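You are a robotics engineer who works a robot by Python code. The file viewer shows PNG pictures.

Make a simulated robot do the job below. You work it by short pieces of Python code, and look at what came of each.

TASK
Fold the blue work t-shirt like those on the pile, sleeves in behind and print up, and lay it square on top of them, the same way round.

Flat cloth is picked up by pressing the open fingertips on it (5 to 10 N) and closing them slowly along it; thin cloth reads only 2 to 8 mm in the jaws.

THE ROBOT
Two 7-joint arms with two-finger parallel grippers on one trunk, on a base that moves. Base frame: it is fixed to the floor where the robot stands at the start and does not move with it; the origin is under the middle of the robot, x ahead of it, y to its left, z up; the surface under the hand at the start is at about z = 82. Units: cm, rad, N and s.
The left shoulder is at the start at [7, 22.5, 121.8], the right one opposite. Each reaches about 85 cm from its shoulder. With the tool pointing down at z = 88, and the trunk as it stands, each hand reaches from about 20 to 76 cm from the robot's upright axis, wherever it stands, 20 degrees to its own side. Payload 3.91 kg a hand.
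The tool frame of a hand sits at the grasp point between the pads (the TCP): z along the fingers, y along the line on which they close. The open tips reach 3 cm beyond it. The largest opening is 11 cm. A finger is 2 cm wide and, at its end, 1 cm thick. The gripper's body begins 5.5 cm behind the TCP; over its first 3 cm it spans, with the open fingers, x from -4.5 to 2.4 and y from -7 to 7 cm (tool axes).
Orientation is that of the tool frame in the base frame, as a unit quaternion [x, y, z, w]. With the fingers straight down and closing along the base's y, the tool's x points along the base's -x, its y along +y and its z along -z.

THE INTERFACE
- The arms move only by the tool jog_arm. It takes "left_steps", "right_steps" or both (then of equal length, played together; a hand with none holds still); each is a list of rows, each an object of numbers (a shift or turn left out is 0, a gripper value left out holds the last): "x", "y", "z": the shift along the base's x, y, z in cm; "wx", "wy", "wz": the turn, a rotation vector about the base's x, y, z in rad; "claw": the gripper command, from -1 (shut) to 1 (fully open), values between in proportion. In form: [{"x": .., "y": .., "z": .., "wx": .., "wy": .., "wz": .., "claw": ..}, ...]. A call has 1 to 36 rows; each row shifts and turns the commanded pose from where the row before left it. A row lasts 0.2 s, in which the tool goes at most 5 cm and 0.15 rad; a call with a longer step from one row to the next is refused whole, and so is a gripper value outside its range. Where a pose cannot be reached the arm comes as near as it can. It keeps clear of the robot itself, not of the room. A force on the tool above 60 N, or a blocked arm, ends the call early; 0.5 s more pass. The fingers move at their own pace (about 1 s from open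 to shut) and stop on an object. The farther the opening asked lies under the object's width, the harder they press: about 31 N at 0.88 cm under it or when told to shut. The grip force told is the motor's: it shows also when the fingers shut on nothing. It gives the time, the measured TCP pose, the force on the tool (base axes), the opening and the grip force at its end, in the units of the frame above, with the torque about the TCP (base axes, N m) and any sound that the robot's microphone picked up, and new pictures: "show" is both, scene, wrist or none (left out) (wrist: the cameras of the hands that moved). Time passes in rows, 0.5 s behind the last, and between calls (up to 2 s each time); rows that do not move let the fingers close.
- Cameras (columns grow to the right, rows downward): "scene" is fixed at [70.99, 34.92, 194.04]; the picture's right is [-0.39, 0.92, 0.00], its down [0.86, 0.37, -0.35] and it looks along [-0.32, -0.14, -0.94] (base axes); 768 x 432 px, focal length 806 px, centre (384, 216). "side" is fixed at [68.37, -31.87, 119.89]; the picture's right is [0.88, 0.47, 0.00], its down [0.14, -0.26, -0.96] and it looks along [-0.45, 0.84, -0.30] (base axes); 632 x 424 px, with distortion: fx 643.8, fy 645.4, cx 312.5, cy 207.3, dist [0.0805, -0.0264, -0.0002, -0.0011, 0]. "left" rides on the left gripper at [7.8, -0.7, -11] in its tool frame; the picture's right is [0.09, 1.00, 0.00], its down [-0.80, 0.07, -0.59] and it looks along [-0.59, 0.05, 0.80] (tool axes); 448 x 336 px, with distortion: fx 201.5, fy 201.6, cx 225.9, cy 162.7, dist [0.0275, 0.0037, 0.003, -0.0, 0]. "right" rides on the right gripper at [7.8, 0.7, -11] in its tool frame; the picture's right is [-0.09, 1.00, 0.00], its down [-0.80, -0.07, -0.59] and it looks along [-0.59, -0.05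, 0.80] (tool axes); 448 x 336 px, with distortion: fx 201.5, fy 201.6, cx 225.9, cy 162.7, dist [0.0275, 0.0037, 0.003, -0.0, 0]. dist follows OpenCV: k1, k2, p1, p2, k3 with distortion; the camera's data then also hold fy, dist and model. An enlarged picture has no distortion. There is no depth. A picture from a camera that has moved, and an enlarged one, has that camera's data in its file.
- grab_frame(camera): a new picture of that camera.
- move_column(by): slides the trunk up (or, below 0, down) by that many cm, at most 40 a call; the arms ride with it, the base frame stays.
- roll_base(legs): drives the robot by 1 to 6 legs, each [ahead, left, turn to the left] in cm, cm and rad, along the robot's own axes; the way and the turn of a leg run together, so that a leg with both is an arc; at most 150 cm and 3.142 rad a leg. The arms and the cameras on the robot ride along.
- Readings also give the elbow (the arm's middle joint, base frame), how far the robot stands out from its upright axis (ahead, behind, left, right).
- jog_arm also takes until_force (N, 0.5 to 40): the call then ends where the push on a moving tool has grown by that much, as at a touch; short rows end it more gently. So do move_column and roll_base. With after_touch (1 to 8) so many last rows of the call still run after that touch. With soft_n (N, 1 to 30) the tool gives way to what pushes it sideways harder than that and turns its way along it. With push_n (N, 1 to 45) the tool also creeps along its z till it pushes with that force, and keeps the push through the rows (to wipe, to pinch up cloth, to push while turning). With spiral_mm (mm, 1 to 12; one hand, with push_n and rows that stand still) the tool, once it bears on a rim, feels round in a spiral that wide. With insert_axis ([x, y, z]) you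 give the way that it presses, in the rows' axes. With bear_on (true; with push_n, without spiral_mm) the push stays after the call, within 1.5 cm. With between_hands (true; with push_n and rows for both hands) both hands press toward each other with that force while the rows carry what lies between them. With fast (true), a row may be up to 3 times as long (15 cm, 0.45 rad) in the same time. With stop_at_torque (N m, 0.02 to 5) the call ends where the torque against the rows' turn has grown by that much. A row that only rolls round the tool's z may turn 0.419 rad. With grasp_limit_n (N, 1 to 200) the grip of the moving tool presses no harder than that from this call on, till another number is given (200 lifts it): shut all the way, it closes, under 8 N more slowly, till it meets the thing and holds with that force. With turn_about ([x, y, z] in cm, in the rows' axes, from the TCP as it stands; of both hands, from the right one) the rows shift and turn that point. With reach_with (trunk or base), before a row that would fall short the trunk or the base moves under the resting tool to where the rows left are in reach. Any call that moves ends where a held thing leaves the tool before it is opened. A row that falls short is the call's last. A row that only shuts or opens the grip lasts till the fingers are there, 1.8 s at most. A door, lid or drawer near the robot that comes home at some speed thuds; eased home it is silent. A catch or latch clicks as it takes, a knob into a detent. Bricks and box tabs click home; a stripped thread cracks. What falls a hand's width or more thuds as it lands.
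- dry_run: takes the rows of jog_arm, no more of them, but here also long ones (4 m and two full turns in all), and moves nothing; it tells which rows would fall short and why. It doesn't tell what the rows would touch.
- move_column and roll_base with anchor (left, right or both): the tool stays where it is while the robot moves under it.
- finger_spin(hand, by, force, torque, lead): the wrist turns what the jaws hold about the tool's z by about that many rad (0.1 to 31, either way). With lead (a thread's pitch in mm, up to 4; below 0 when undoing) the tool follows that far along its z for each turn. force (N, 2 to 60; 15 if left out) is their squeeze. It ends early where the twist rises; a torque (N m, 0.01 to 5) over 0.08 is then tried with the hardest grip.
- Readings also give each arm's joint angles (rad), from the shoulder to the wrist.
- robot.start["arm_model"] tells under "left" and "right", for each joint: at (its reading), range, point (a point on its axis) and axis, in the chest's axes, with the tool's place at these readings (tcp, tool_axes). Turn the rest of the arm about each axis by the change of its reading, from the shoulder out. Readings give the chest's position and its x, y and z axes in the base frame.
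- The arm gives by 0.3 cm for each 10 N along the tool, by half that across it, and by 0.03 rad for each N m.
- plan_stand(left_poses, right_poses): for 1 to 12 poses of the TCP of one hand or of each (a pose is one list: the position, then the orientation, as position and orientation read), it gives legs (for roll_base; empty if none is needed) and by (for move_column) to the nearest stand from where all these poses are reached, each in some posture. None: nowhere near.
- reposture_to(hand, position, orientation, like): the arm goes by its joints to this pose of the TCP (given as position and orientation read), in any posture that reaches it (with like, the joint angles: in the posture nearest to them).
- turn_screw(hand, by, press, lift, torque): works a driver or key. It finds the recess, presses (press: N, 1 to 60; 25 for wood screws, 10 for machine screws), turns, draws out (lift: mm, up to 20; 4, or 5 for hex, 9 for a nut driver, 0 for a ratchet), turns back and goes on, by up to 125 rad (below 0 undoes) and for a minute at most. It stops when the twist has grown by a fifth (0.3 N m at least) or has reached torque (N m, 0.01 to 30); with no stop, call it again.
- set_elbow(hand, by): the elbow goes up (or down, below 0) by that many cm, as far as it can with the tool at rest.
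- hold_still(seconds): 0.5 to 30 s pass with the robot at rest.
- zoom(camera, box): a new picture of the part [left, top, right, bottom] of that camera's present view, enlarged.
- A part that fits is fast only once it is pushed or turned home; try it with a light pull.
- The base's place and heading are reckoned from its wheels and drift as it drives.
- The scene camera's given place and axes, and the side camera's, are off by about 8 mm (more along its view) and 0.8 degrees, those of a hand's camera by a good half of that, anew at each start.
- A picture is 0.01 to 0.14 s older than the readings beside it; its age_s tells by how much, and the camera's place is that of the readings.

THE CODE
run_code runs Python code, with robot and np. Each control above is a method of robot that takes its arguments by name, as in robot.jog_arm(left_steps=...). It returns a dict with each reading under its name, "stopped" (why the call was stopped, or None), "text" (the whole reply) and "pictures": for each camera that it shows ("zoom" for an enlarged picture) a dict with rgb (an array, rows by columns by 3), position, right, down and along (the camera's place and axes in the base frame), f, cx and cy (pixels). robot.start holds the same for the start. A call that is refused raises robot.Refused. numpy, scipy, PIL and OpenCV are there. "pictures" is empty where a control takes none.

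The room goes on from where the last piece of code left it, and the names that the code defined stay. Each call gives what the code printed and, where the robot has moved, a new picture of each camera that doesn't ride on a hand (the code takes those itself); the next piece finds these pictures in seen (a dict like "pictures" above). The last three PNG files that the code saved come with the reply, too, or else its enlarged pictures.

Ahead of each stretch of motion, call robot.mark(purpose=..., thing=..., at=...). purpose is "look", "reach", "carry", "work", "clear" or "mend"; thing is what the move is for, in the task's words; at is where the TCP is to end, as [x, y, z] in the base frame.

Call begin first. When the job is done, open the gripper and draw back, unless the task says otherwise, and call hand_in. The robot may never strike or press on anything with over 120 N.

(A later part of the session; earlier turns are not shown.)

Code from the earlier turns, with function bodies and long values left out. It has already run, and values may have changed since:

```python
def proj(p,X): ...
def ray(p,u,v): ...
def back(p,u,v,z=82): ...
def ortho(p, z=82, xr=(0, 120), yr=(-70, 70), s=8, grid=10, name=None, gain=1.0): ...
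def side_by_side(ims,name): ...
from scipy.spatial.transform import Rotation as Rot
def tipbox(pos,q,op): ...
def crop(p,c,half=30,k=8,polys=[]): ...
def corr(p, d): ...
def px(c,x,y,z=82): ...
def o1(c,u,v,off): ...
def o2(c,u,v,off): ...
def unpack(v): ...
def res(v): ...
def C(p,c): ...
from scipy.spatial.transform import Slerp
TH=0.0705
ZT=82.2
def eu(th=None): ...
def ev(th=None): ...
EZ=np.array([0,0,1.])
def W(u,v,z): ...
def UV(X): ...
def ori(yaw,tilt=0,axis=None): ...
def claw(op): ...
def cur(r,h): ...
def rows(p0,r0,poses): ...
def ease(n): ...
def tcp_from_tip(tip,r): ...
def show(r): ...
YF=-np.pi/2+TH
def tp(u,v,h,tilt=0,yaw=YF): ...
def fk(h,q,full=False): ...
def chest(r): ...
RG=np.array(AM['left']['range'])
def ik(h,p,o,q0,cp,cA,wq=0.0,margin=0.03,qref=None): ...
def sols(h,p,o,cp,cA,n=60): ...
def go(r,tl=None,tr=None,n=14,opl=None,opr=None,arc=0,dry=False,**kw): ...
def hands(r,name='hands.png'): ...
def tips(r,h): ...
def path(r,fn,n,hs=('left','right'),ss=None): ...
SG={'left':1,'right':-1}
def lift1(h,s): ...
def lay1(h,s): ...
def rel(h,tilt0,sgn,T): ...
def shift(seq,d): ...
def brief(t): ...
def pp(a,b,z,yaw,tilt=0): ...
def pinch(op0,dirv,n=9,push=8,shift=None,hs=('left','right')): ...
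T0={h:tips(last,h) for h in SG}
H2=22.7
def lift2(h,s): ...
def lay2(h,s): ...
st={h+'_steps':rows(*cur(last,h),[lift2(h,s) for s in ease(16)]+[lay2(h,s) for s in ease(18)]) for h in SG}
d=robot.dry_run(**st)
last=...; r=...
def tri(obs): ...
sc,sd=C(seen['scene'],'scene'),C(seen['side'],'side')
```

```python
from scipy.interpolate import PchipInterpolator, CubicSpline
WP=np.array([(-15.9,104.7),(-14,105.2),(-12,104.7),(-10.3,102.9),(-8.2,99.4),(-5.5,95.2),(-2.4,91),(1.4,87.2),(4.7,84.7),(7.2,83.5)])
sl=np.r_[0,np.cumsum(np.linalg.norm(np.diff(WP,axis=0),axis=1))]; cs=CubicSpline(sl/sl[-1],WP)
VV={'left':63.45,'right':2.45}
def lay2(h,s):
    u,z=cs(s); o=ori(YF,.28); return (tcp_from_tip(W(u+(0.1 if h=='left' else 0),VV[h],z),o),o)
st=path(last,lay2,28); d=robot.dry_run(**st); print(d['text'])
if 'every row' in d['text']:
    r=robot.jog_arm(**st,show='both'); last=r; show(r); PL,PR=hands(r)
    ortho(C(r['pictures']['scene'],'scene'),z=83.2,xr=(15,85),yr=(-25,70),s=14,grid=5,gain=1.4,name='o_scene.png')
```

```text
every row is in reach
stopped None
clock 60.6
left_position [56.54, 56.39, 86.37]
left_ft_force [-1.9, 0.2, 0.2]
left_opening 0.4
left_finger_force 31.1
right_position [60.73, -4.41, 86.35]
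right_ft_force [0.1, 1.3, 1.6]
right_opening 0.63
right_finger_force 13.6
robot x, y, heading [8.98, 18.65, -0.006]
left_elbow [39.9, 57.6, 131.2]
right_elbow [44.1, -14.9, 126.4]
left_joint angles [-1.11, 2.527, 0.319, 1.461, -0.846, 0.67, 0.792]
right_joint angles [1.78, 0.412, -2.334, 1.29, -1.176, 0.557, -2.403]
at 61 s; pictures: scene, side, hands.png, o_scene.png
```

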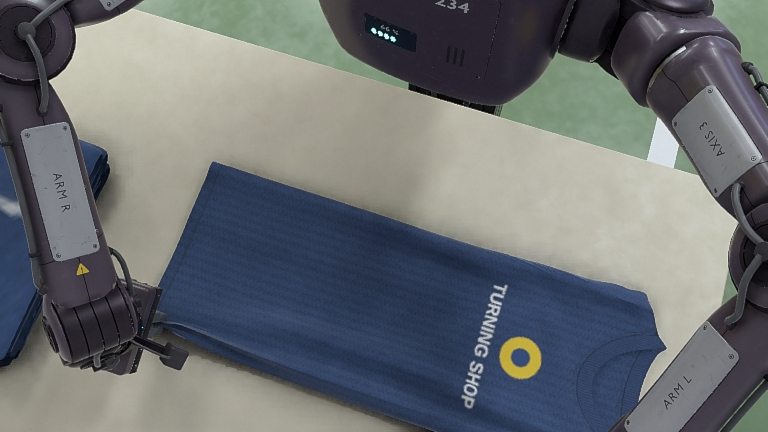

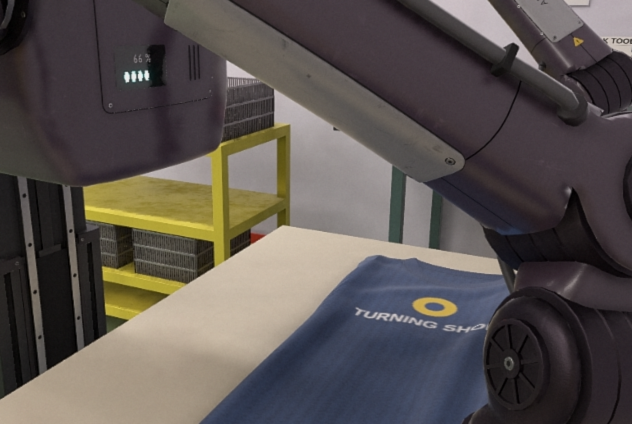

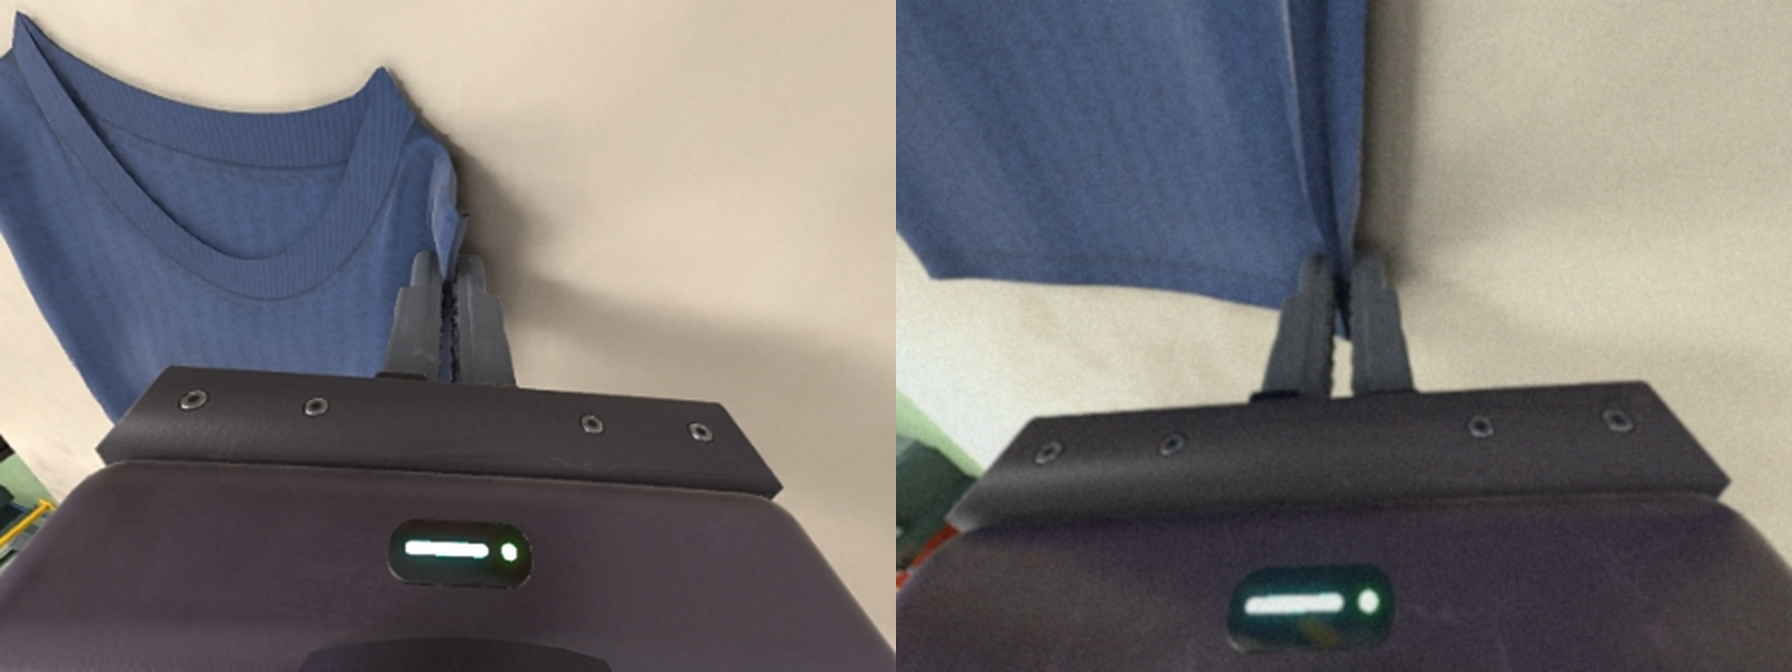

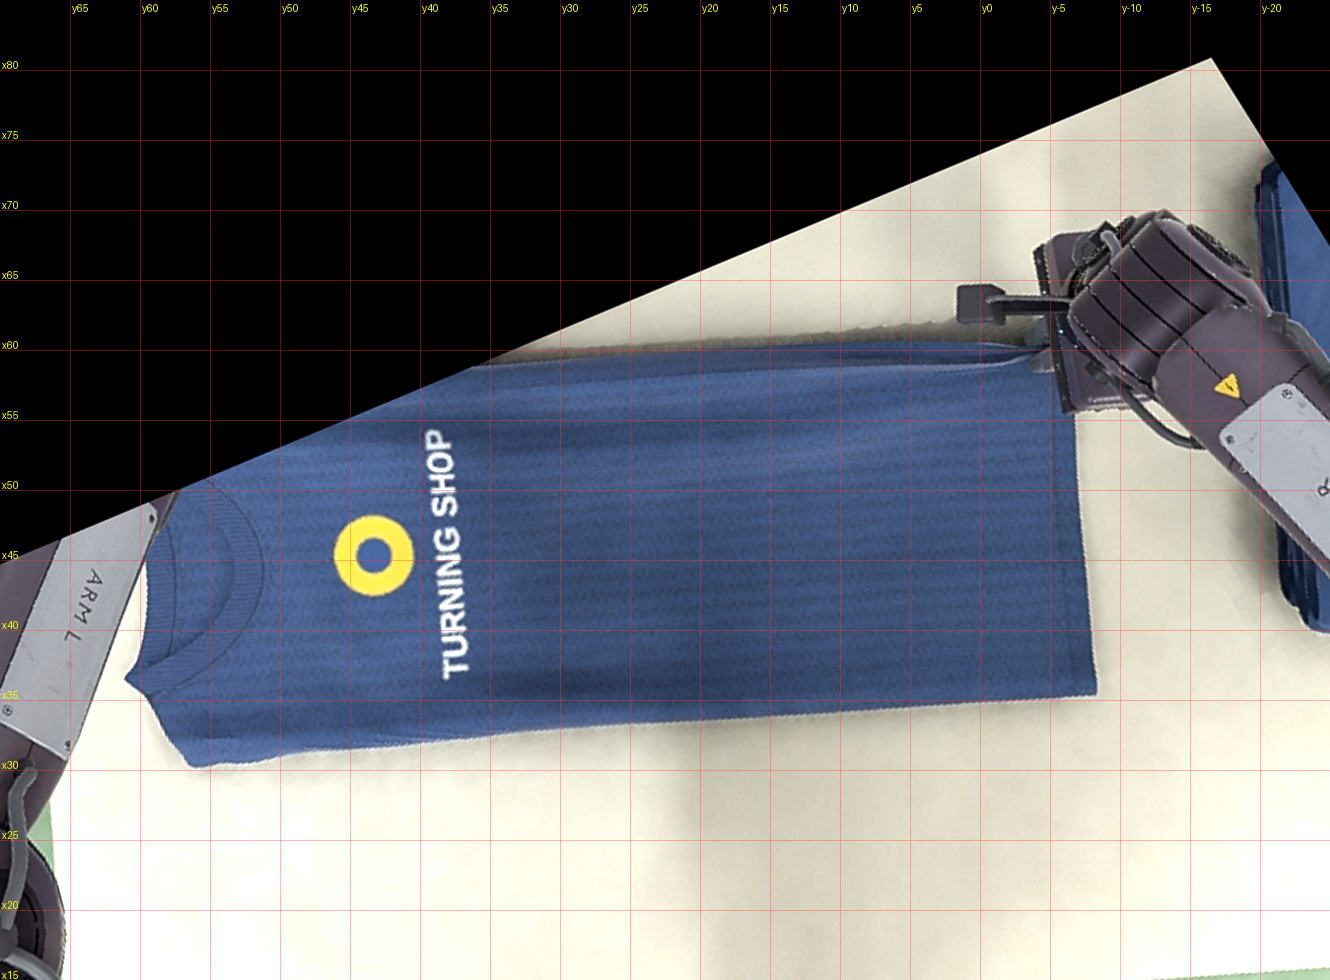

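```python
T2={h:tips(last,h) for h in SG}
def rel(h,tilt0,sgn,T):
    out=[]
    for du,dz,tl,op in [(0.1,0.15,.97,1.6),(0.3,0.35,.93,3),(0.6,0.5,.87,3.4),(1.2,0.8,.78,3.6),(1.9,1.5,.65,4),(2.4,2.7,.5,4.5),(2.5,4.3,.3,5),(2.2,6.2,.12,5.5),(1.8,7.5,0,6)]:
        o=ori(YF,tilt0*tl); out.append((tcp_from_tip(T[h]+eu()*sgn*du+EZ*dz,o),o,op))
    return out
st={h+'_steps':rows(*cur(last,h),rel(h,.28,1,T2)) for h in SG}
d=robot.dry_run(**st); print(d['text'])
if 'every row' in d['text']:
    robot.mark(purpose='clear',thing='far folded edge of the t-shirt',at=[float(x) for x in rel('left',.28,1,T2)[-1][0]])
    r=robot.jog_arm(**st,show='both'); last=r; show(r); PL,PR=hands(r)
    ortho(C(r['pictures']['scene'],'scene'),z=83.2,xr=(15,85),yr=(-25,70),s=14,grid=5,gain=1.4,name='o_scene.png')
```

```text
every row is in reach
stopped None
clock 63.3
left_position [57.49, 56.53, 94.01]
left_ft_force [-0.1, -1.4, -0.5]
left_opening 6.04
left_finger_force 0.0
right_position [61.67, -4.33, 93.98]
right_ft_force [0.2, -0.2, 0.1]
right_opening 6.01
right_finger_force 0.1
robot x, y, heading [8.99, 18.65, -0.006]
left_elbow [32.59, 62.2, 136.2]
right_elbow [39.7, -21.0, 130.6]
left_joint angles [-0.747, 2.335, 0.278, 1.756, -0.859, 0.41, 0.815]
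right_joint angles [1.969, 0.648, -2.21, 1.625, -1.166, 0.293, -2.281]
at 63 s; pictures: scene, side, hands.png, o_scene.png
```

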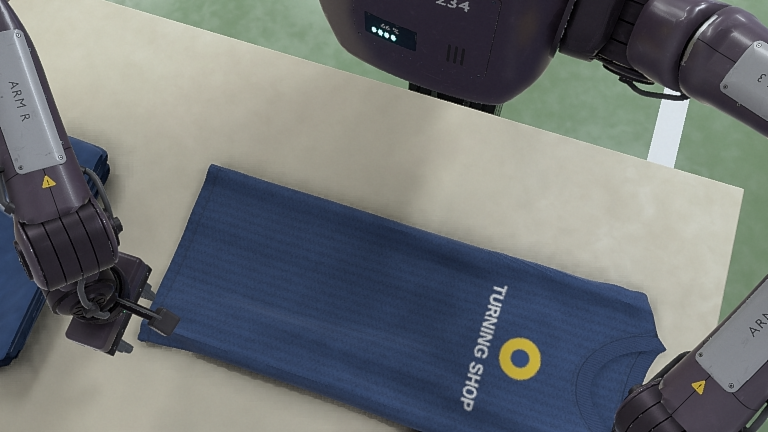

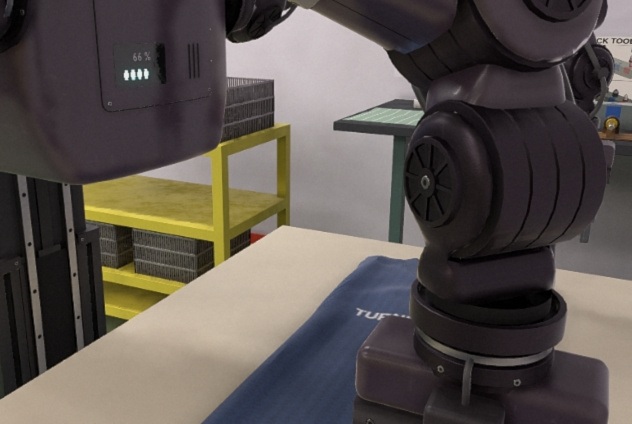

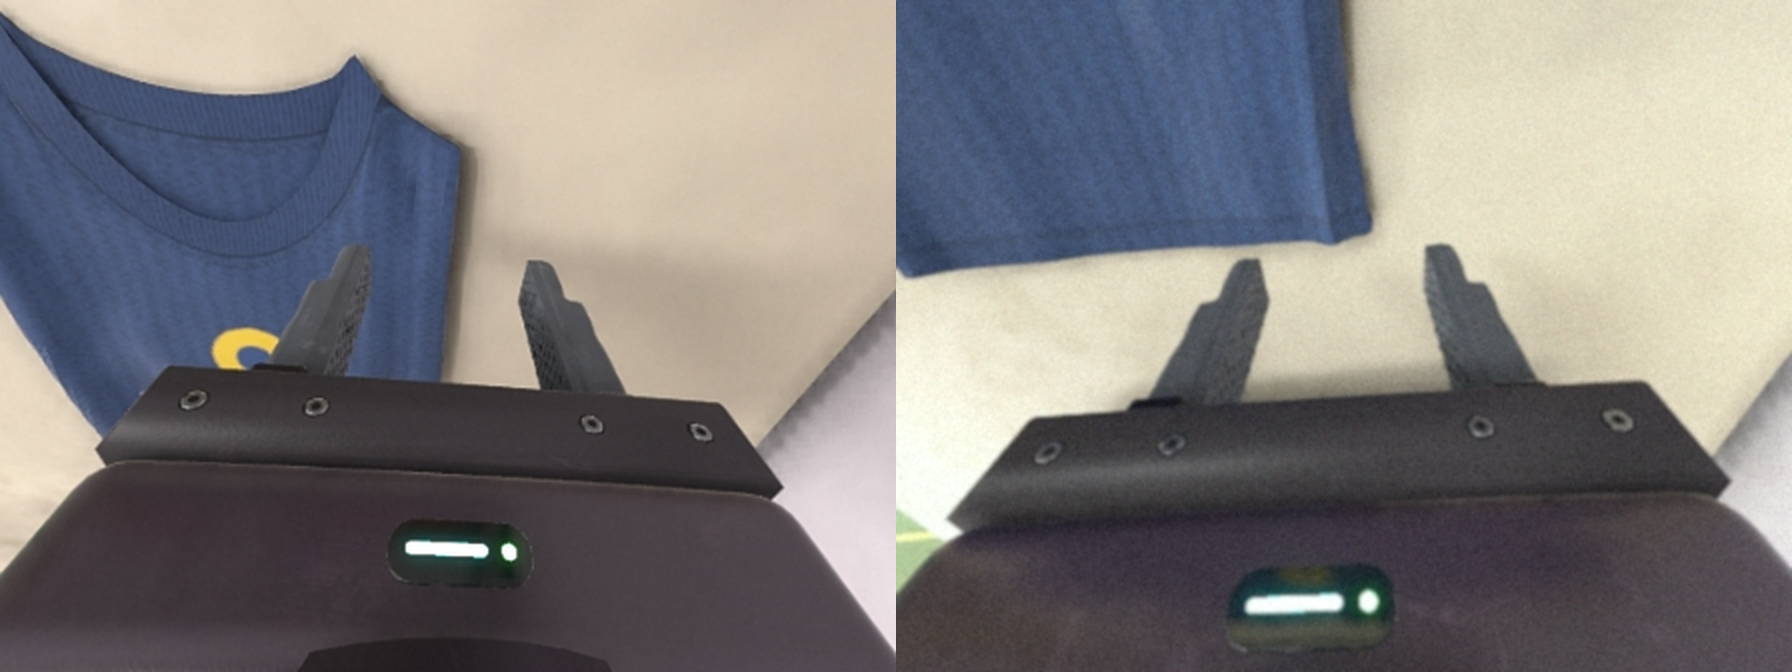

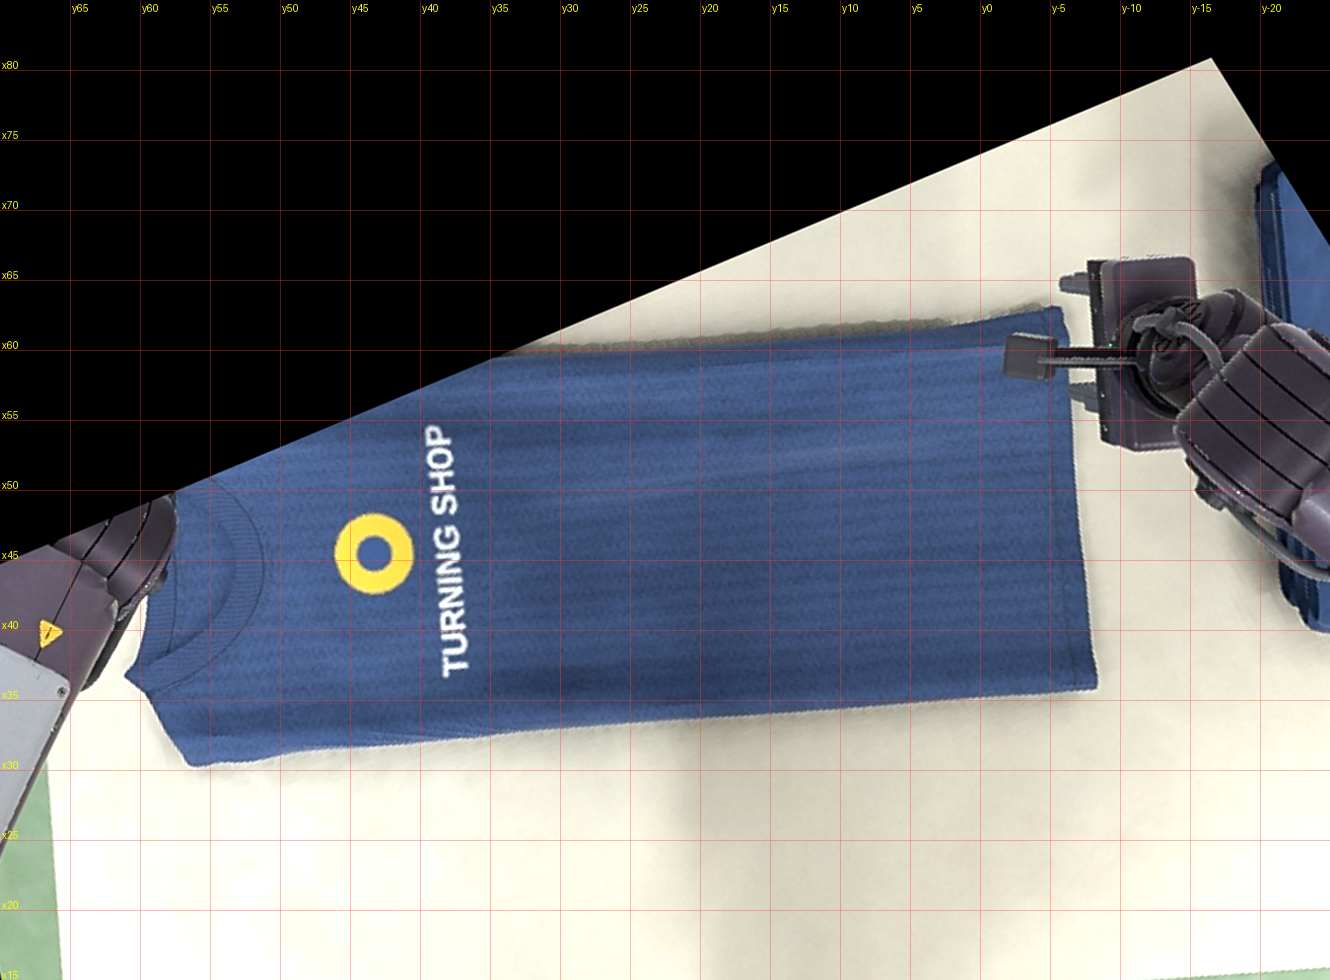

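```python
UC=-3.93; VM=33.2; HW=10.5
cp,cA=chest(last); print(cp)
def keyposes(h,yl,trunk0,trunk1,base):
    y0=TH+(yl if h=='left' else 0); uu=UC-HW*SG[h]; K=[]
    c0=cp+EZ*trunk0; c1=cp+EZ*trunk1
    for hh,c in ((8,c0),(0,c0),(10,c0),(19,c0),(41.3,c1)): K.append((tp(uu,VM,hh,0,y0),c,cA))
    M0=W(UC,VM,ZT+41.3); M1=np.array([55,8,ZT+41.3])
    for s in (.33,.66,1):
        o=ori(y0-s*np.pi/2,-.3*s); tip=M0+(M1-M0)*s+Rot.from_rotvec([0,0,-s*np.pi/2]).apply(-eu()*HW*SG[h]); K.append(((tcp_from_tip(tip,o),o),c1,cA))
    A=Rot.from_rotvec([0,0,base[2]]).as_matrix()@cA; c2=np.r_[base[:2],c1[2]]
    for a_,z,t in ((19,123.5,-.3),(10,115,-.3),(0,104,-.35),(-14.5,89.5,-.4),(-18,95,-.2)): K.append((pp(a_,HW*SG[h],z,y0-np.pi/2,t),c2,A))
    return K
def follow(h,K,q):
    out=[]; mid=RG.mean(1)
    for (p,o),c,A in K:
        for it in range(2):
            q,e=ik(h,p,o,q,c,A,wq=0.15,qref=q+0.25*(mid-q),margin=.05)
        q,e=ik(h,p,o,q,c,A,wq=0.01,margin=.05)
        out.append((q.copy(),e,c+A@fk(h,q,True)[2][3]))
    return out
for h,yl in (('left',0),('left',-np.pi)):
    K=keyposes(h,yl,0,21,(12,-20,0))
    ss=sols(h,*K[0][0],cp,cA,40); print(h,yl)
    for q in ss[::3]: print('   ',q,cp+cA@fk(h,q,True)[2][3])
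```

```text
[ 10.06  18.58 122.  ]
left 0
    [ 1.64  0.44 -1.73  2.37 -1.44 -0.05 -2.71] [ 44.81  51.59 123.62]
left -3.141592653589793
    [ 1.64  0.44 -1.73  2.37 -1.43 -0.05  0.43] [ 44.8   51.59 123.67]
    [ 1.65  0.44 -1.74  2.37 -1.42 -0.05  0.43] [ 44.8   51.55 123.95]
    [ 1.66  0.44 -1.75  2.37 -1.41 -0.04  0.43] [ 44.8   51.5  124.26]
    [ 1.81  0.41 -1.87  2.39 -1.27  0.    0.45] [ 44.55  50.69 128.03]
    [ 1.96  0.35 -2.    2.4  -1.11  0.05  0.48] [ 43.8   49.23 132.22]
at 63 s; pictures: none, as the robot has not moved
```

```python
def report(h,yl,t0,t1,base,q0):
    out=follow(h,keyposes(h,yl,t0,t1,base),np.array(q0))
    print(h,round(yl,2),t0,t1,base)
    for q,e,el in out: print('   ',q,round(e,2),el)
report('left',-np.pi,0,21,(12,-20,0),[1.8,.41,-1.87,2.39,-1.27,0,.45])
report('right',0,0,21,(12,-20,0),[2.1,-.2,-2.3,1.5,-.6,.6,-2.8])
report('right',-np.pi,0,21,(12,-20,0),[2.1,-.2,-2.3,1.5,-.6,.6,.3])
```

```text
left -3.14 0 21 (12, -20, 0)
    [ 1.66  0.44 -1.75  2.37 -1.42 -0.04  0.43] 0.0 [ 44.8   51.52 124.17]
    [ 1.37  0.44 -1.81  2.22 -1.42 -0.34  0.28] 0.0 [ 44.14  51.76 116.08]
    [ 1.72  0.44 -1.71  2.4  -1.42  0.04  0.46] 0.0 [ 44.54  51.67 126.02]
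    [ 1.99  0.49 -1.55  2.44 -1.42  0.41  0.49] 0.0 [ 41.83  53.01 133.34]
    [ 2.03  0.5  -1.53  2.44 -1.42  0.46  0.49] 0.0 [ 41.27  53.24 155.28]
    [ 2.08  0.47 -1.6   2.38 -1.42  0.36 -0.08] 0.0 [ 41.08  52.46 156.38]
    [ 2.08  0.4  -1.69  2.21 -1.42  0.24 -0.73] 0.0 [ 41.7   50.57 156.74]
    [ 2.03  0.25 -1.74  1.91 -1.42  0.11 -1.42] 0.0 [ 43.43  46.11 155.94]
    [ 1.91 -0.09 -1.94  0.88 -1.32  0.25 -2.08] 0.0 [ 47.01  -2.43 152.17]
    [ 1.71  0.11 -1.75  1.36 -1.37 -0.13 -1.81] 0.0 [ 48.56   3.29 146.74]
    [ 1.43  0.13 -1.78  1.64 -1.36 -0.5  -1.56] 0.0 [ 48.4    3.98 138.44]
    [ 1.04 -0.01 -2.01  1.61 -1.24 -0.95 -1.39] 0.0 [ 44.07   0.07 126.99]
    [ 1.13  0.02 -1.89  1.78 -1.42 -0.69 -1.25] 0.0 [ 45.66   0.74 129.74]
right 0 0 21 (12, -20, 0)
    [ 2.14 -0.3  -2.43  1.44 -0.57  0.65 -2.95] 0.0 [ 41.18   5.82 135.95]
    [ 1.94 -0.35 -2.52  1.35 -0.54  0.53 -2.95] 0.31 [ 43.06   7.03 130.53]
    [ 2.19 -0.29 -2.42  1.46 -0.57  0.69 -2.94] 0.0 [ 40.52   5.53 137.25]
    [ 2.41 -0.26 -2.39  1.49 -0.52  0.88 -2.9 ] 0.0 [ 36.76   4.67 142.36]
    [ 2.47 -0.28 -2.42  1.5  -0.43  0.92 -2.84] 0.0 [ 35.63   5.04 164.27]
    [ 2.43  0.09 -2.34  1.74 -0.77  0.64 -2.66] 0.0 [ 37.25  -5.71 164.71]
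    [ 2.2   0.59 -2.03  1.94 -1.24  0.26 -2.44] 0.0 [ 37.9  -19.59 157.51]
    [ 2.06  0.97 -1.82  2.15 -1.42  0.05 -2.05] 0.0 [ 32.97 -27.99 151.28]
    [ 1.83  0.55 -1.74  1.15 -1.37  0.06 -2.61] 0.0 [ 44.16 -57.05 149.38]
    [ 1.51  0.84 -1.47  1.63 -1.4  -0.23 -2.46] 0.0 [ 39.8  -63.96 141.77]
    [ 1.06  1.08 -1.36  1.98 -1.15 -0.54 -2.49] 0.0 [ 32.35 -68.43 135.59]
    [ 0.95  1.2  -2.05  2.06 -0.13 -0.77 -2.95] 0.0 [ 27.88 -70.22 134.99]
    [ 0.77  1.31 -1.56  2.23 -0.81 -0.72 -2.61] 0.0 [ 24.97 -71.33 136.03]
right -3.14 0 21 (12, -20, 0)
    [ 1.64 -0.08 -1.76  1.22 -1.42  0.13  2.8 ] 0.0 [ 46.25  -0.07 123.73]
    [ 1.38 -0.09 -1.67  1.08 -1.42 -0.13  2.67] 0.0 [ 45.67   0.42 116.25]
    [ 1.7  -0.08 -1.77  1.25 -1.42  0.19  2.82] 0.0 [ 46.1  -0.1 125.5]
    [ 1.97 -0.09 -1.82  1.28 -1.42  0.46  2.85] 0.0 [ 44.16   0.18 132.99]
    [ 2.01 -0.09 -1.83  1.28 -1.42  0.5   2.85] 0.0 [ 43.71   0.3  155.  ]
    [ 2.01  0.22 -1.89  1.39 -1.42  0.5   2.95] 5.63 [ 43.68  -9.02 154.96]
    [ 1.8   0.78 -1.63  1.63 -1.42  0.29  2.95] 12.18 [ 38.6  -24.04 147.9 ]
    [ 0.12 -0.01 -0.04  2.35 -0.   -1.96  1.54] 4.99 [ 22.08  -3.71 113.44]
    [ 0.83  0.04 -0.09  1.4   0.29 -1.94  1.29] 0.0 [ 41.93 -43.89 124.22]
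    [ 0.44  0.13 -0.16  1.77  0.49 -1.93  1.17] 0.0 [ 32.87 -46.32 116.83]
    [-0.06  0.06 -0.11  2.03  0.66 -1.63  0.97] 0.0 [ 18.68 -44.41 112.97]
    [-0.62 -0.35  0.29  2.06 -0.19 -1.01  1.21] 0.0 [  3.65 -32.9  118.78]
    [-0.66 -0.21  0.1   2.26  0.22 -1.38  1.05] 0.0 [  2.   -36.62 118.62]
at 63 s; pictures: none, as the robot has not moved
```

```python
Y3=TH-np.pi
def keyposes(h,yl,trunk0,trunk1,base):
    y0=Y3; uu=UC-HW*SG[h]; K=[]
    c0=cp+EZ*trunk0; c1=cp+EZ*trunk1
    for hh,c in ((8,c0),(0,c0),(10,c0),(19,c0),(41.3,c1)): K.append((tp(uu,VM,hh,0,y0),c,cA))
    M0=W(UC,VM,ZT+41.3); M1=np.array([55,8,ZT+41.3])
    for s in (.33,.66,1):
        o=ori(y0-s*np.pi/2,-.3*s); tip=M0+(M1-M0)*s+Rot.from_rotvec([0,0,-s*np.pi/2]).apply(-eu()*HW*SG[h]); K.append(((tcp_from_tip(tip,o),o),c1,cA))
    A=Rot.from_rotvec([0,0,base[2]]).as_matrix()@cA; c2=np.r_[base[:2],c1[2]]
    for a_,z,t in ((19,123.5,-.3),(10,115,-.3),(0,104,-.35),(-14.5,89.5,-.4),(-18,95,-.2)): K.append((pp(a_,HW*SG[h],z,y0-np.pi/2,t),c2,A))
    return K
report('right',0,0,21,(12,-20,0),[2.1,-.2,-2.3,1.5,-.6,.6,.3])
pl,ol=tp(UC-HW,VM,8.5,0,Y3)
qL,e=ik('left',pl,ol,np.array([1.9,.38,-1.95,2.39,-1.2,0.03,.46]),cp,cA,wq=0.05); print(qL,e)
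q0=np.array(last['left_joint angles'])
for s in np.linspace(0,1,11):
    t,T,pts,_=fk('left',q0+s*(qL-q0),True); print(round(s,2),cp+cA@t,cp+cA@pts[3],T[:,2])
p0,r0=cur(last,'right')
print(robot.dry_run(right_steps=rows(p0,r0,[tp(UC+HW,VM,8,0,Y3),tp(UC+HW,VM,0,0,Y3),tp(UC+HW,VM,20,0,Y3)]))['text'])
```

```text
right 0 0 21 (12, -20, 0)
    [ 1.89 -0.15 -2.09  1.33 -1.08  0.43 -0.14] 0.0 [ 44.81   1.75 130.23]
    [ 1.53 -0.12 -1.9   1.15 -1.26  0.1  -0.36] 0.0 [ 46.06   1.13 120.19]
    [ 1.7  -0.08 -1.77  1.25 -1.42  0.19 -0.32] 0.0 [ 46.1   -0.11 125.5 ]
    [ 1.97 -0.09 -1.82  1.28 -1.42  0.46 -0.29] 0.0 [ 44.16   0.18 132.99]
    [ 2.01 -0.09 -1.83  1.28 -1.42  0.5  -0.29] 0.0 [ 43.71   0.3  155.  ]
    [ 2.    0.29 -1.8   1.62 -1.42  0.31  0.2 ] 0.0 [ 43.38 -11.01 154.67]
    [ 2.02  0.64 -1.8   1.91 -1.42  0.17  0.65] 0.0 [ 39.39 -20.72 153.45]
    [ 2.06  0.97 -1.82  2.15 -1.42  0.05  1.1 ] 0.0 [ 32.98 -27.98 151.28]
    [ 1.78  0.56 -1.65  1.14 -1.42 -0.    0.51] 0.0 [ 44.36 -57.12 148.31]
    [ 1.48  0.84 -1.42  1.63 -1.42 -0.25  0.67] 0.0 [ 39.81 -63.91 141.17]
    [ 0.93  1.06 -1.19  1.97 -1.2  -0.58  0.63] 0.0 [ 31.71 -68.21 133.85]
    [ 0.29  1.24 -1.31  2.06 -0.19 -0.79 -0.02] 0.0 [ 22.08 -70.52 131.9 ]
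    [ 0.29  1.29 -1.04  2.23 -0.88 -0.76  0.46] 0.0 [ 22.13 -71.13 133.58]
[ 1.9   0.38 -1.93  2.4  -1.19  0.04  0.47] 4.1211436607860625e-06
0.0 [57.22 56.34 94.31] [ 32.73  61.94 136.28] [ 0.01  0.   -1.  ]
0.1 [53.48 61.83 95.37] [ 26.27  65.91 135.56] [ 0.07 -0.04 -1.  ]
0.2 [50.05 62.01 93.71] [ 21.2   68.78 132.07] [ 0.1  -0.16 -0.98]
0.3 [48.4  57.33 91.2 ] [ 18.61  70.41 126.77] [ 0.13 -0.31 -0.94]
0.4 [48.26 49.06 89.88] [ 19.04  70.74 121.05] [ 0.12 -0.47 -0.87]
0.5 [48.15 39.13 90.69] [ 22.33  69.77 116.35] [ 0.06 -0.6  -0.8 ]
0.6 [46.57 29.64 93.06] [ 27.66  67.59 113.87] [-0.04 -0.66 -0.75]
0.7 [43.11 22.52 95.36] [ 33.8   64.33 114.31] [-0.15 -0.62 -0.77]
0.8 [38.91 19.09 96.09] [ 39.34  60.19 117.72] [-0.2  -0.49 -0.85]
0.9 [36.02 19.91 95.05] [ 43.04  55.37 123.52] [-0.16 -0.27 -0.95]
1.0 [36.22 24.65 93.7 ] [ 44.06  50.09 130.66] [ 0.  0. -1.]
every row is in reach
at 63 s; pictures: scene, side
```

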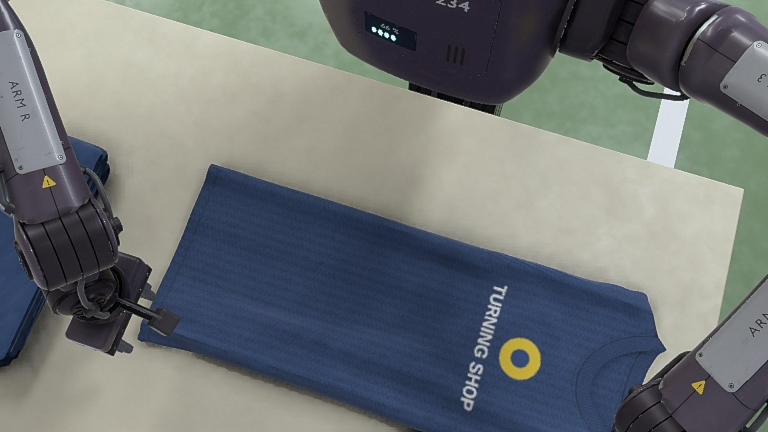

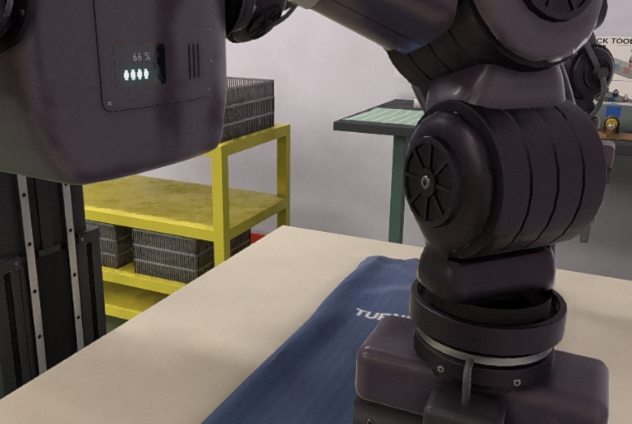

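```python
pl,ol=tp(UC-HW,VM,12,0,Y3)
qL,e=ik('left',pl,ol,np.array([2.0,.38,-1.9,2.42,-1.2,0.15,.48]),cp,cA,wq=0.05); print(qL,e)
zs=[]
for s in np.linspace(0,1,21):
    t,T=fk('left',q0+s*(qL-q0)); zs.append(min((cp+cA@(t+T@np.array([a,b,3])))[2] for a in(-1,1) for b in(-4,4)))
print(min(zs))
if min(zs)>85.8 and e<.05:
    robot.mark(purpose='reach',thing='blue work t-shirt, near edge at mid-length',at=[float(x) for x in W(UC-HW,VM,85.5)])
    r=robot.reposture_to(hand='left',position=[float(x) for x in pl],orientation=[float(x) for x in ol.as_quat()],like=[float(x) for x in qL]); last=r; print(r['text'])
```

```text
[ 2.01  0.41 -1.87  2.44 -1.19  0.18  0.5 ] 8.689070155179042e-06
89.41499707507322
clock: 69.7
left_position: [36.19, 24.58, 97.22]
left_orientation: [0.999, 0.038, -0.002, 0.0]
left_ft_force: [-0.1, -0.8, 0.2]
left_wrist_torque: [0.05, -0.1, 0.07]
left_opening: 6.04
left_finger_force: 0.1
left_joint angles: [1.981, 0.412, -1.826, 2.44, -1.23, 0.178, 0.52]
left_elbow: [42.9, 51.0, 132.7]
right_position: [61.63, -4.48, 93.97]
right_orientation: [0.682, 0.731, -0.002, -0.002]
right_ft_force: [-0.4, 1.5, 2.4]
right_wrist_torque: [-0.27, -0.14, -0.05]
right_opening: 6.01
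right_finger_force: 0.1
right_joint angles: [1.97, 0.648, -2.21, 1.625, -1.168, 0.295, -2.281]
right_elbow: [39.7, -21.0, 130.5]
trunk travel left (down, up): [-71.4, 22.6]
robot x, y, heading: [8.99, 18.65, -0.006]
stands out: [58.0, 26.0, 40.0, 48.0]
chest position: [10.05, 18.43, 121.92]
chest axes: [[1.0, -0.006, -0.0041], [0.006, 1.0, 0.0006], [0.0041, -0.0007, 1.0]]
at 70 s; pictures: scene, side
```

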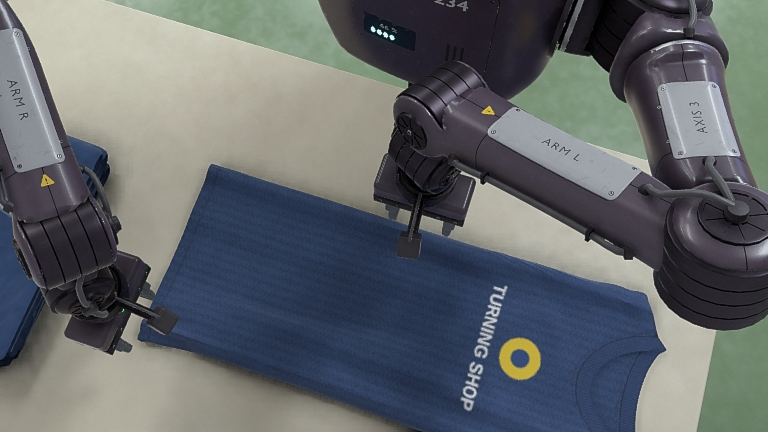

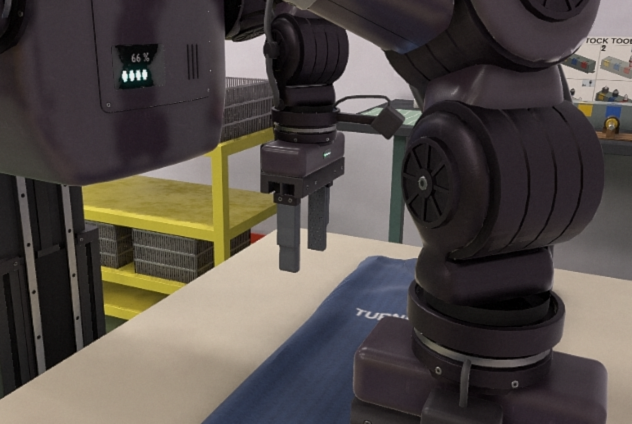

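```python
def fullseq(h,tr,base):
    K=keyposes(h,0,0,tr,base); out=[]
    for (p,o),c,A in K:
        Rm=cA@A.T   # emulate the stand by moving the targets
        out.append((cp+Rm@(p-c),Rot.from_matrix(Rm)*o))
    return out
for tr,base in ((22,(12,-20,0)),(22,(12,-14,-.1)),(22,(13,-24,0))):
    st={h+'_steps':rows(*cur(last,h),fullseq(h,tr,base)) for h in SG}
    print(tr,base,robot.dry_run(**st)['text'])
```

```text
22 (12, -20, 0) every row is in reach
22 (12, -14, -0.1) every row is in reach
22 (13, -24, 0) every row is in reach
at 70 s; pictures: scene, side
```

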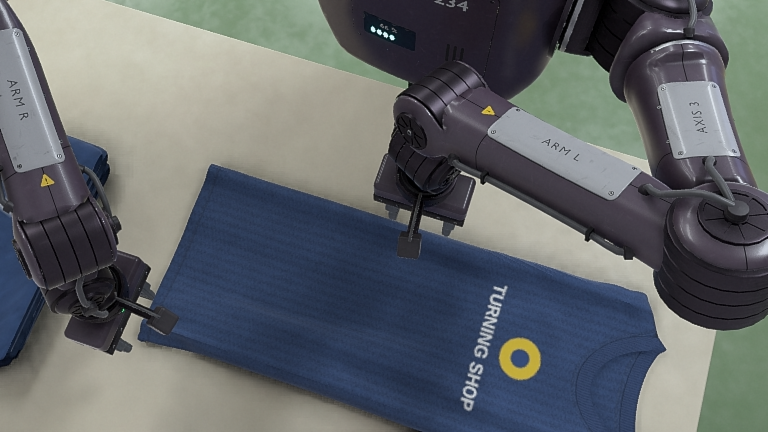

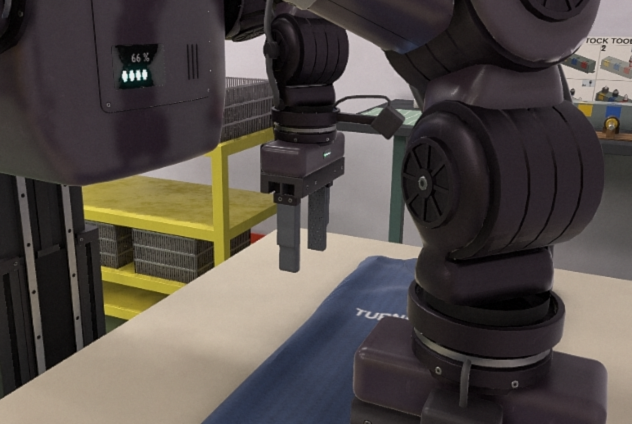

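```python
robot.mark(purpose='reach',thing='blue work t-shirt, both edges at mid-length',at=[float(x) for x in W(UC+HW,VM,85.6)])
st={}
for h in SG:
    p0,r0=cur(last,h); t=tp(UC-HW*SG[h],VM,3.0,0,Y3); sl=Slerp([0,1],Rot.concatenate([r0,t[1]])); ps=[]
    for s in ease(17):
        p=p0+s*(t[0]-p0); p[2]=p0[2]+(t[0][2]-p0[2])*s**3
        ps.append((p,sl(s),6+1.6*min(1,s*2.5) if s>.1 else None))
    st[h+'_steps']=rows(p0,r0,ps)
r=robot.jog_arm(**st,show='both'); last=r; show(r); PL,PR=hands(r)
side_by_side([ortho(C(PL,'left'),z=83.3,xr=(25,70),yr=(5,45),s=16,grid=5,gain=1.2),ortho(C(PR,'right'),z=83.3,xr=(25,70),yr=(5,45),s=16,grid=5,gain=1.2)],'oh.png')
```

```text
stopped None
clock 74.1
left_position [36.18, 24.71, 88.22]
left_ft_force [0.3, -1.3, -0.2]
left_opening 7.52
left_finger_force 0.0
right_position [57.16, 26.32, 88.2]
right_ft_force [0.6, -0.4, 0.9]
right_opening 7.52
right_finger_force 0.0
robot x, y, heading [8.99, 18.65, -0.006]
left_elbow [45.3, 48.7, 126.9]
right_elbow [46.0, 1.2, 123.7]
left_joint angles [1.773, 0.326, -2.044, 2.325, -1.141, -0.133, 0.428]
right_joint angles [1.655, -0.119, -1.946, 1.234, -1.237, 0.197, -0.276]
at 74 s; pictures: scene, side, hands.png, oh.png
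```

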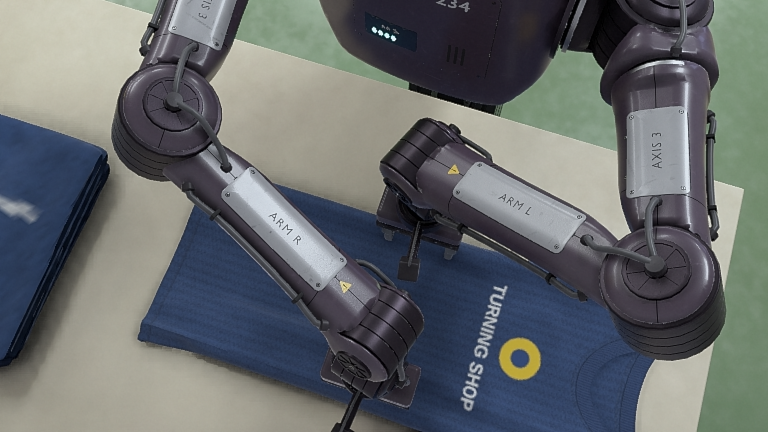

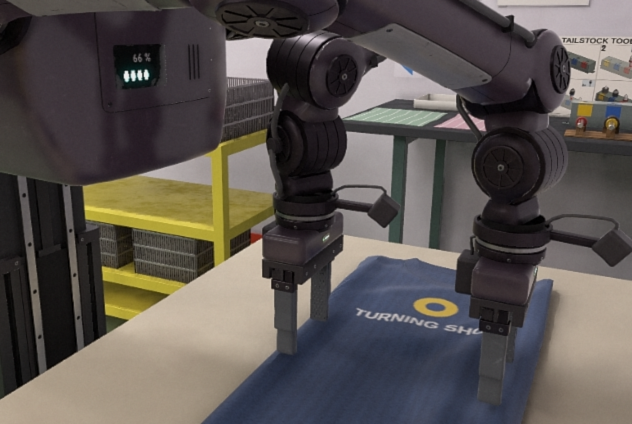

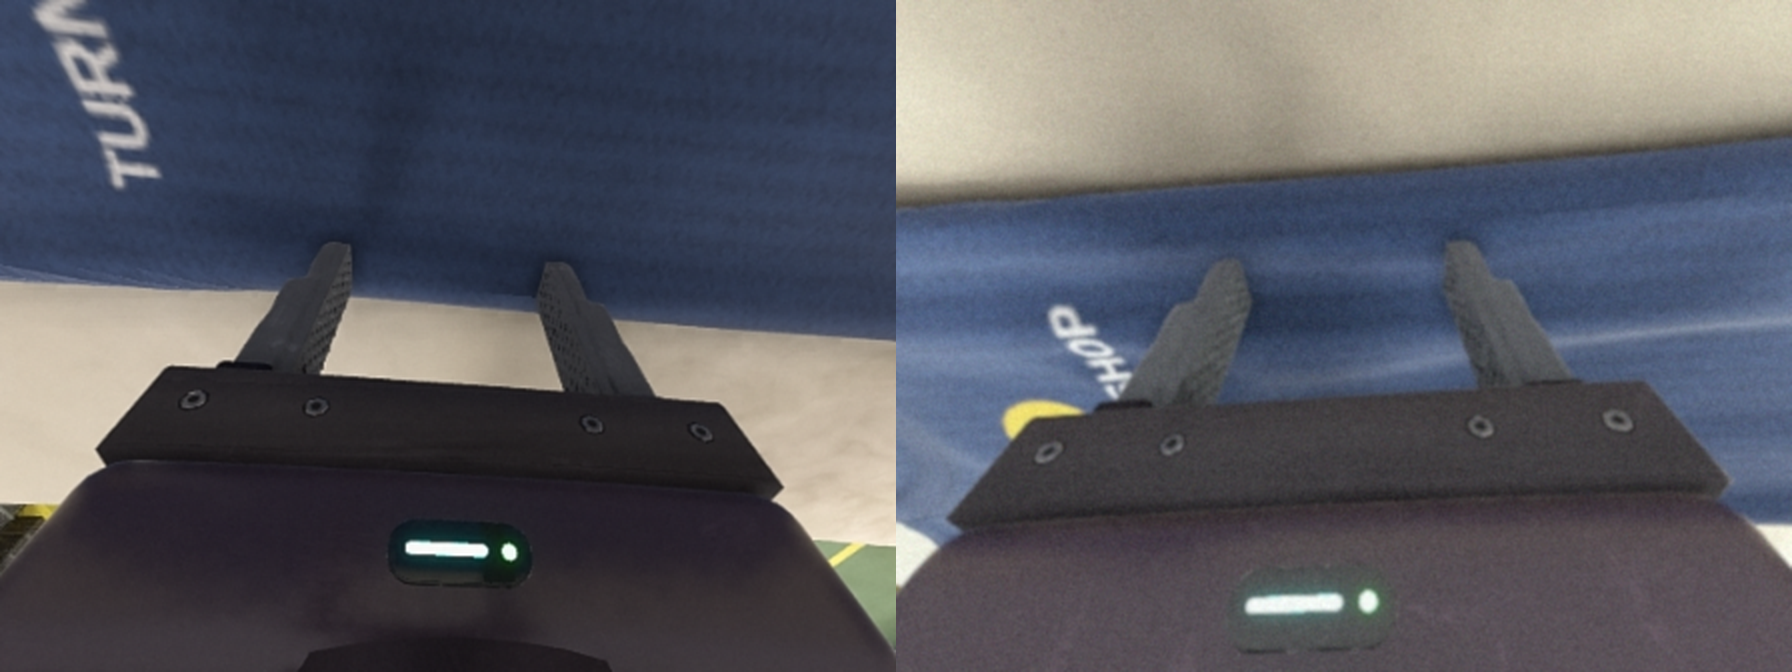

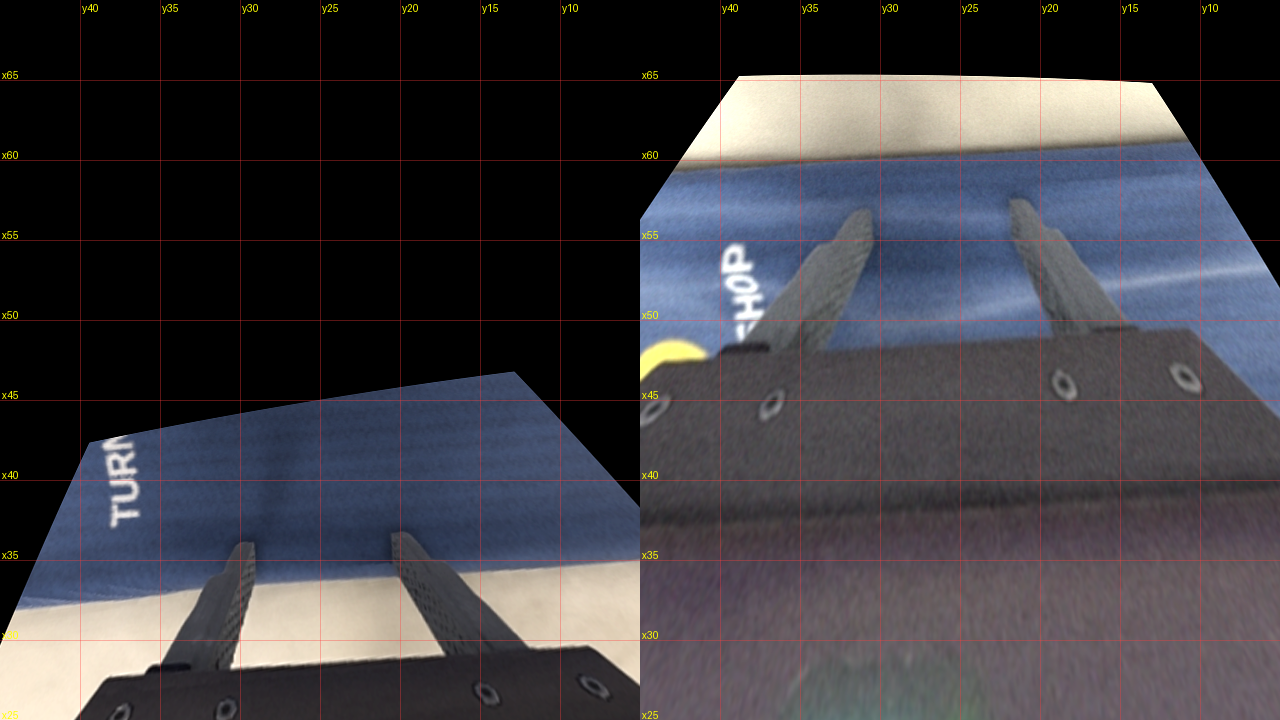

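```python
r=go(last,tp(UC-HW+.45,VM,0.65,0,Y3),tp(UC+HW+.15,VM,0.65,0,Y3),n=4); show(r)
r=robot.jog_arm(left_steps=[{}]*5,right_steps=[{}]*5,push_n=9); last=r; show(r)
if min(r['right_ft_force'][2],r['left_ft_force'][2])>5.5:
    robot.mark(purpose='work',thing='blue work t-shirt: pinch up the cross fold at mid-length',at=last['right_position'])
    r=pinch(7.5,ev(),n=11,shift=0,push=8.5); last=r; show(r); PL,PR=hands(r)
```

```text
stopped None
clock 75.3
left_position [36.7, 24.7, 85.87]
left_ft_force [0.4, -0.3, 0.1]
left_opening 7.52
left_finger_force 0.0
right_position [57.38, 26.12, 85.86]
right_ft_force [-0.5, 1.2, 2.7]
right_opening 7.52
right_finger_force 0.0
robot x, y, heading [8.99, 18.65, -0.006]
left_elbow [45.6, 48.4, 125.2]
right_elbow [46.0, 1.4, 122.3]
left_joint angles [1.719, 0.314, -2.093, 2.267, -1.108, -0.188, 0.374]
right_joint angles [1.609, -0.126, -1.976, 1.199, -1.201, 0.18, -0.297]
stopped None
clock 76.5
left_position [36.67, 24.71, 85.45]
left_ft_force [1.2, -0.7, 9.3]
left_opening 7.52
left_finger_force 0.1
right_position [57.28, 26.11, 85.56]
right_ft_force [0.7, 2.1, 8.9]
right_opening 7.52
right_finger_force 0.1
robot x, y, heading [8.99, 18.65, -0.006]
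left_elbow [45.7, 48.4, 124.9]
right_elbow [46.0, 1.4, 122.1]
left_joint angles [1.709, 0.314, -2.103, 2.258, -1.101, -0.201, 0.363]
right_joint angles [1.602, -0.126, -1.979, 1.196, -1.194, 0.175, -0.298]
stopped None
clock 82.7
left_position [36.7, 24.62, 85.5]
left_ft_force [0.4, -1.4, 8.5]
left_opening 0.86
left_finger_force 24.3
right_position [57.32, 26.12, 85.62]
right_ft_force [0.8, 0.6, 8.2]
right_opening 0.79
right_finger_force 23.5
robot x, y, heading [8.99, 18.65, -0.006]
left_elbow [45.7, 48.4, 124.9]
right_elbow [46.0, 1.3, 122.1]
left_joint angles [1.707, 0.312, -2.1, 2.26, -1.105, -0.206, 0.363]
right_joint angles [1.602, -0.122, -1.977, 1.199, -1.192, 0.171, -0.3]
at 83 s; pictures: scene, side, hands.png
```

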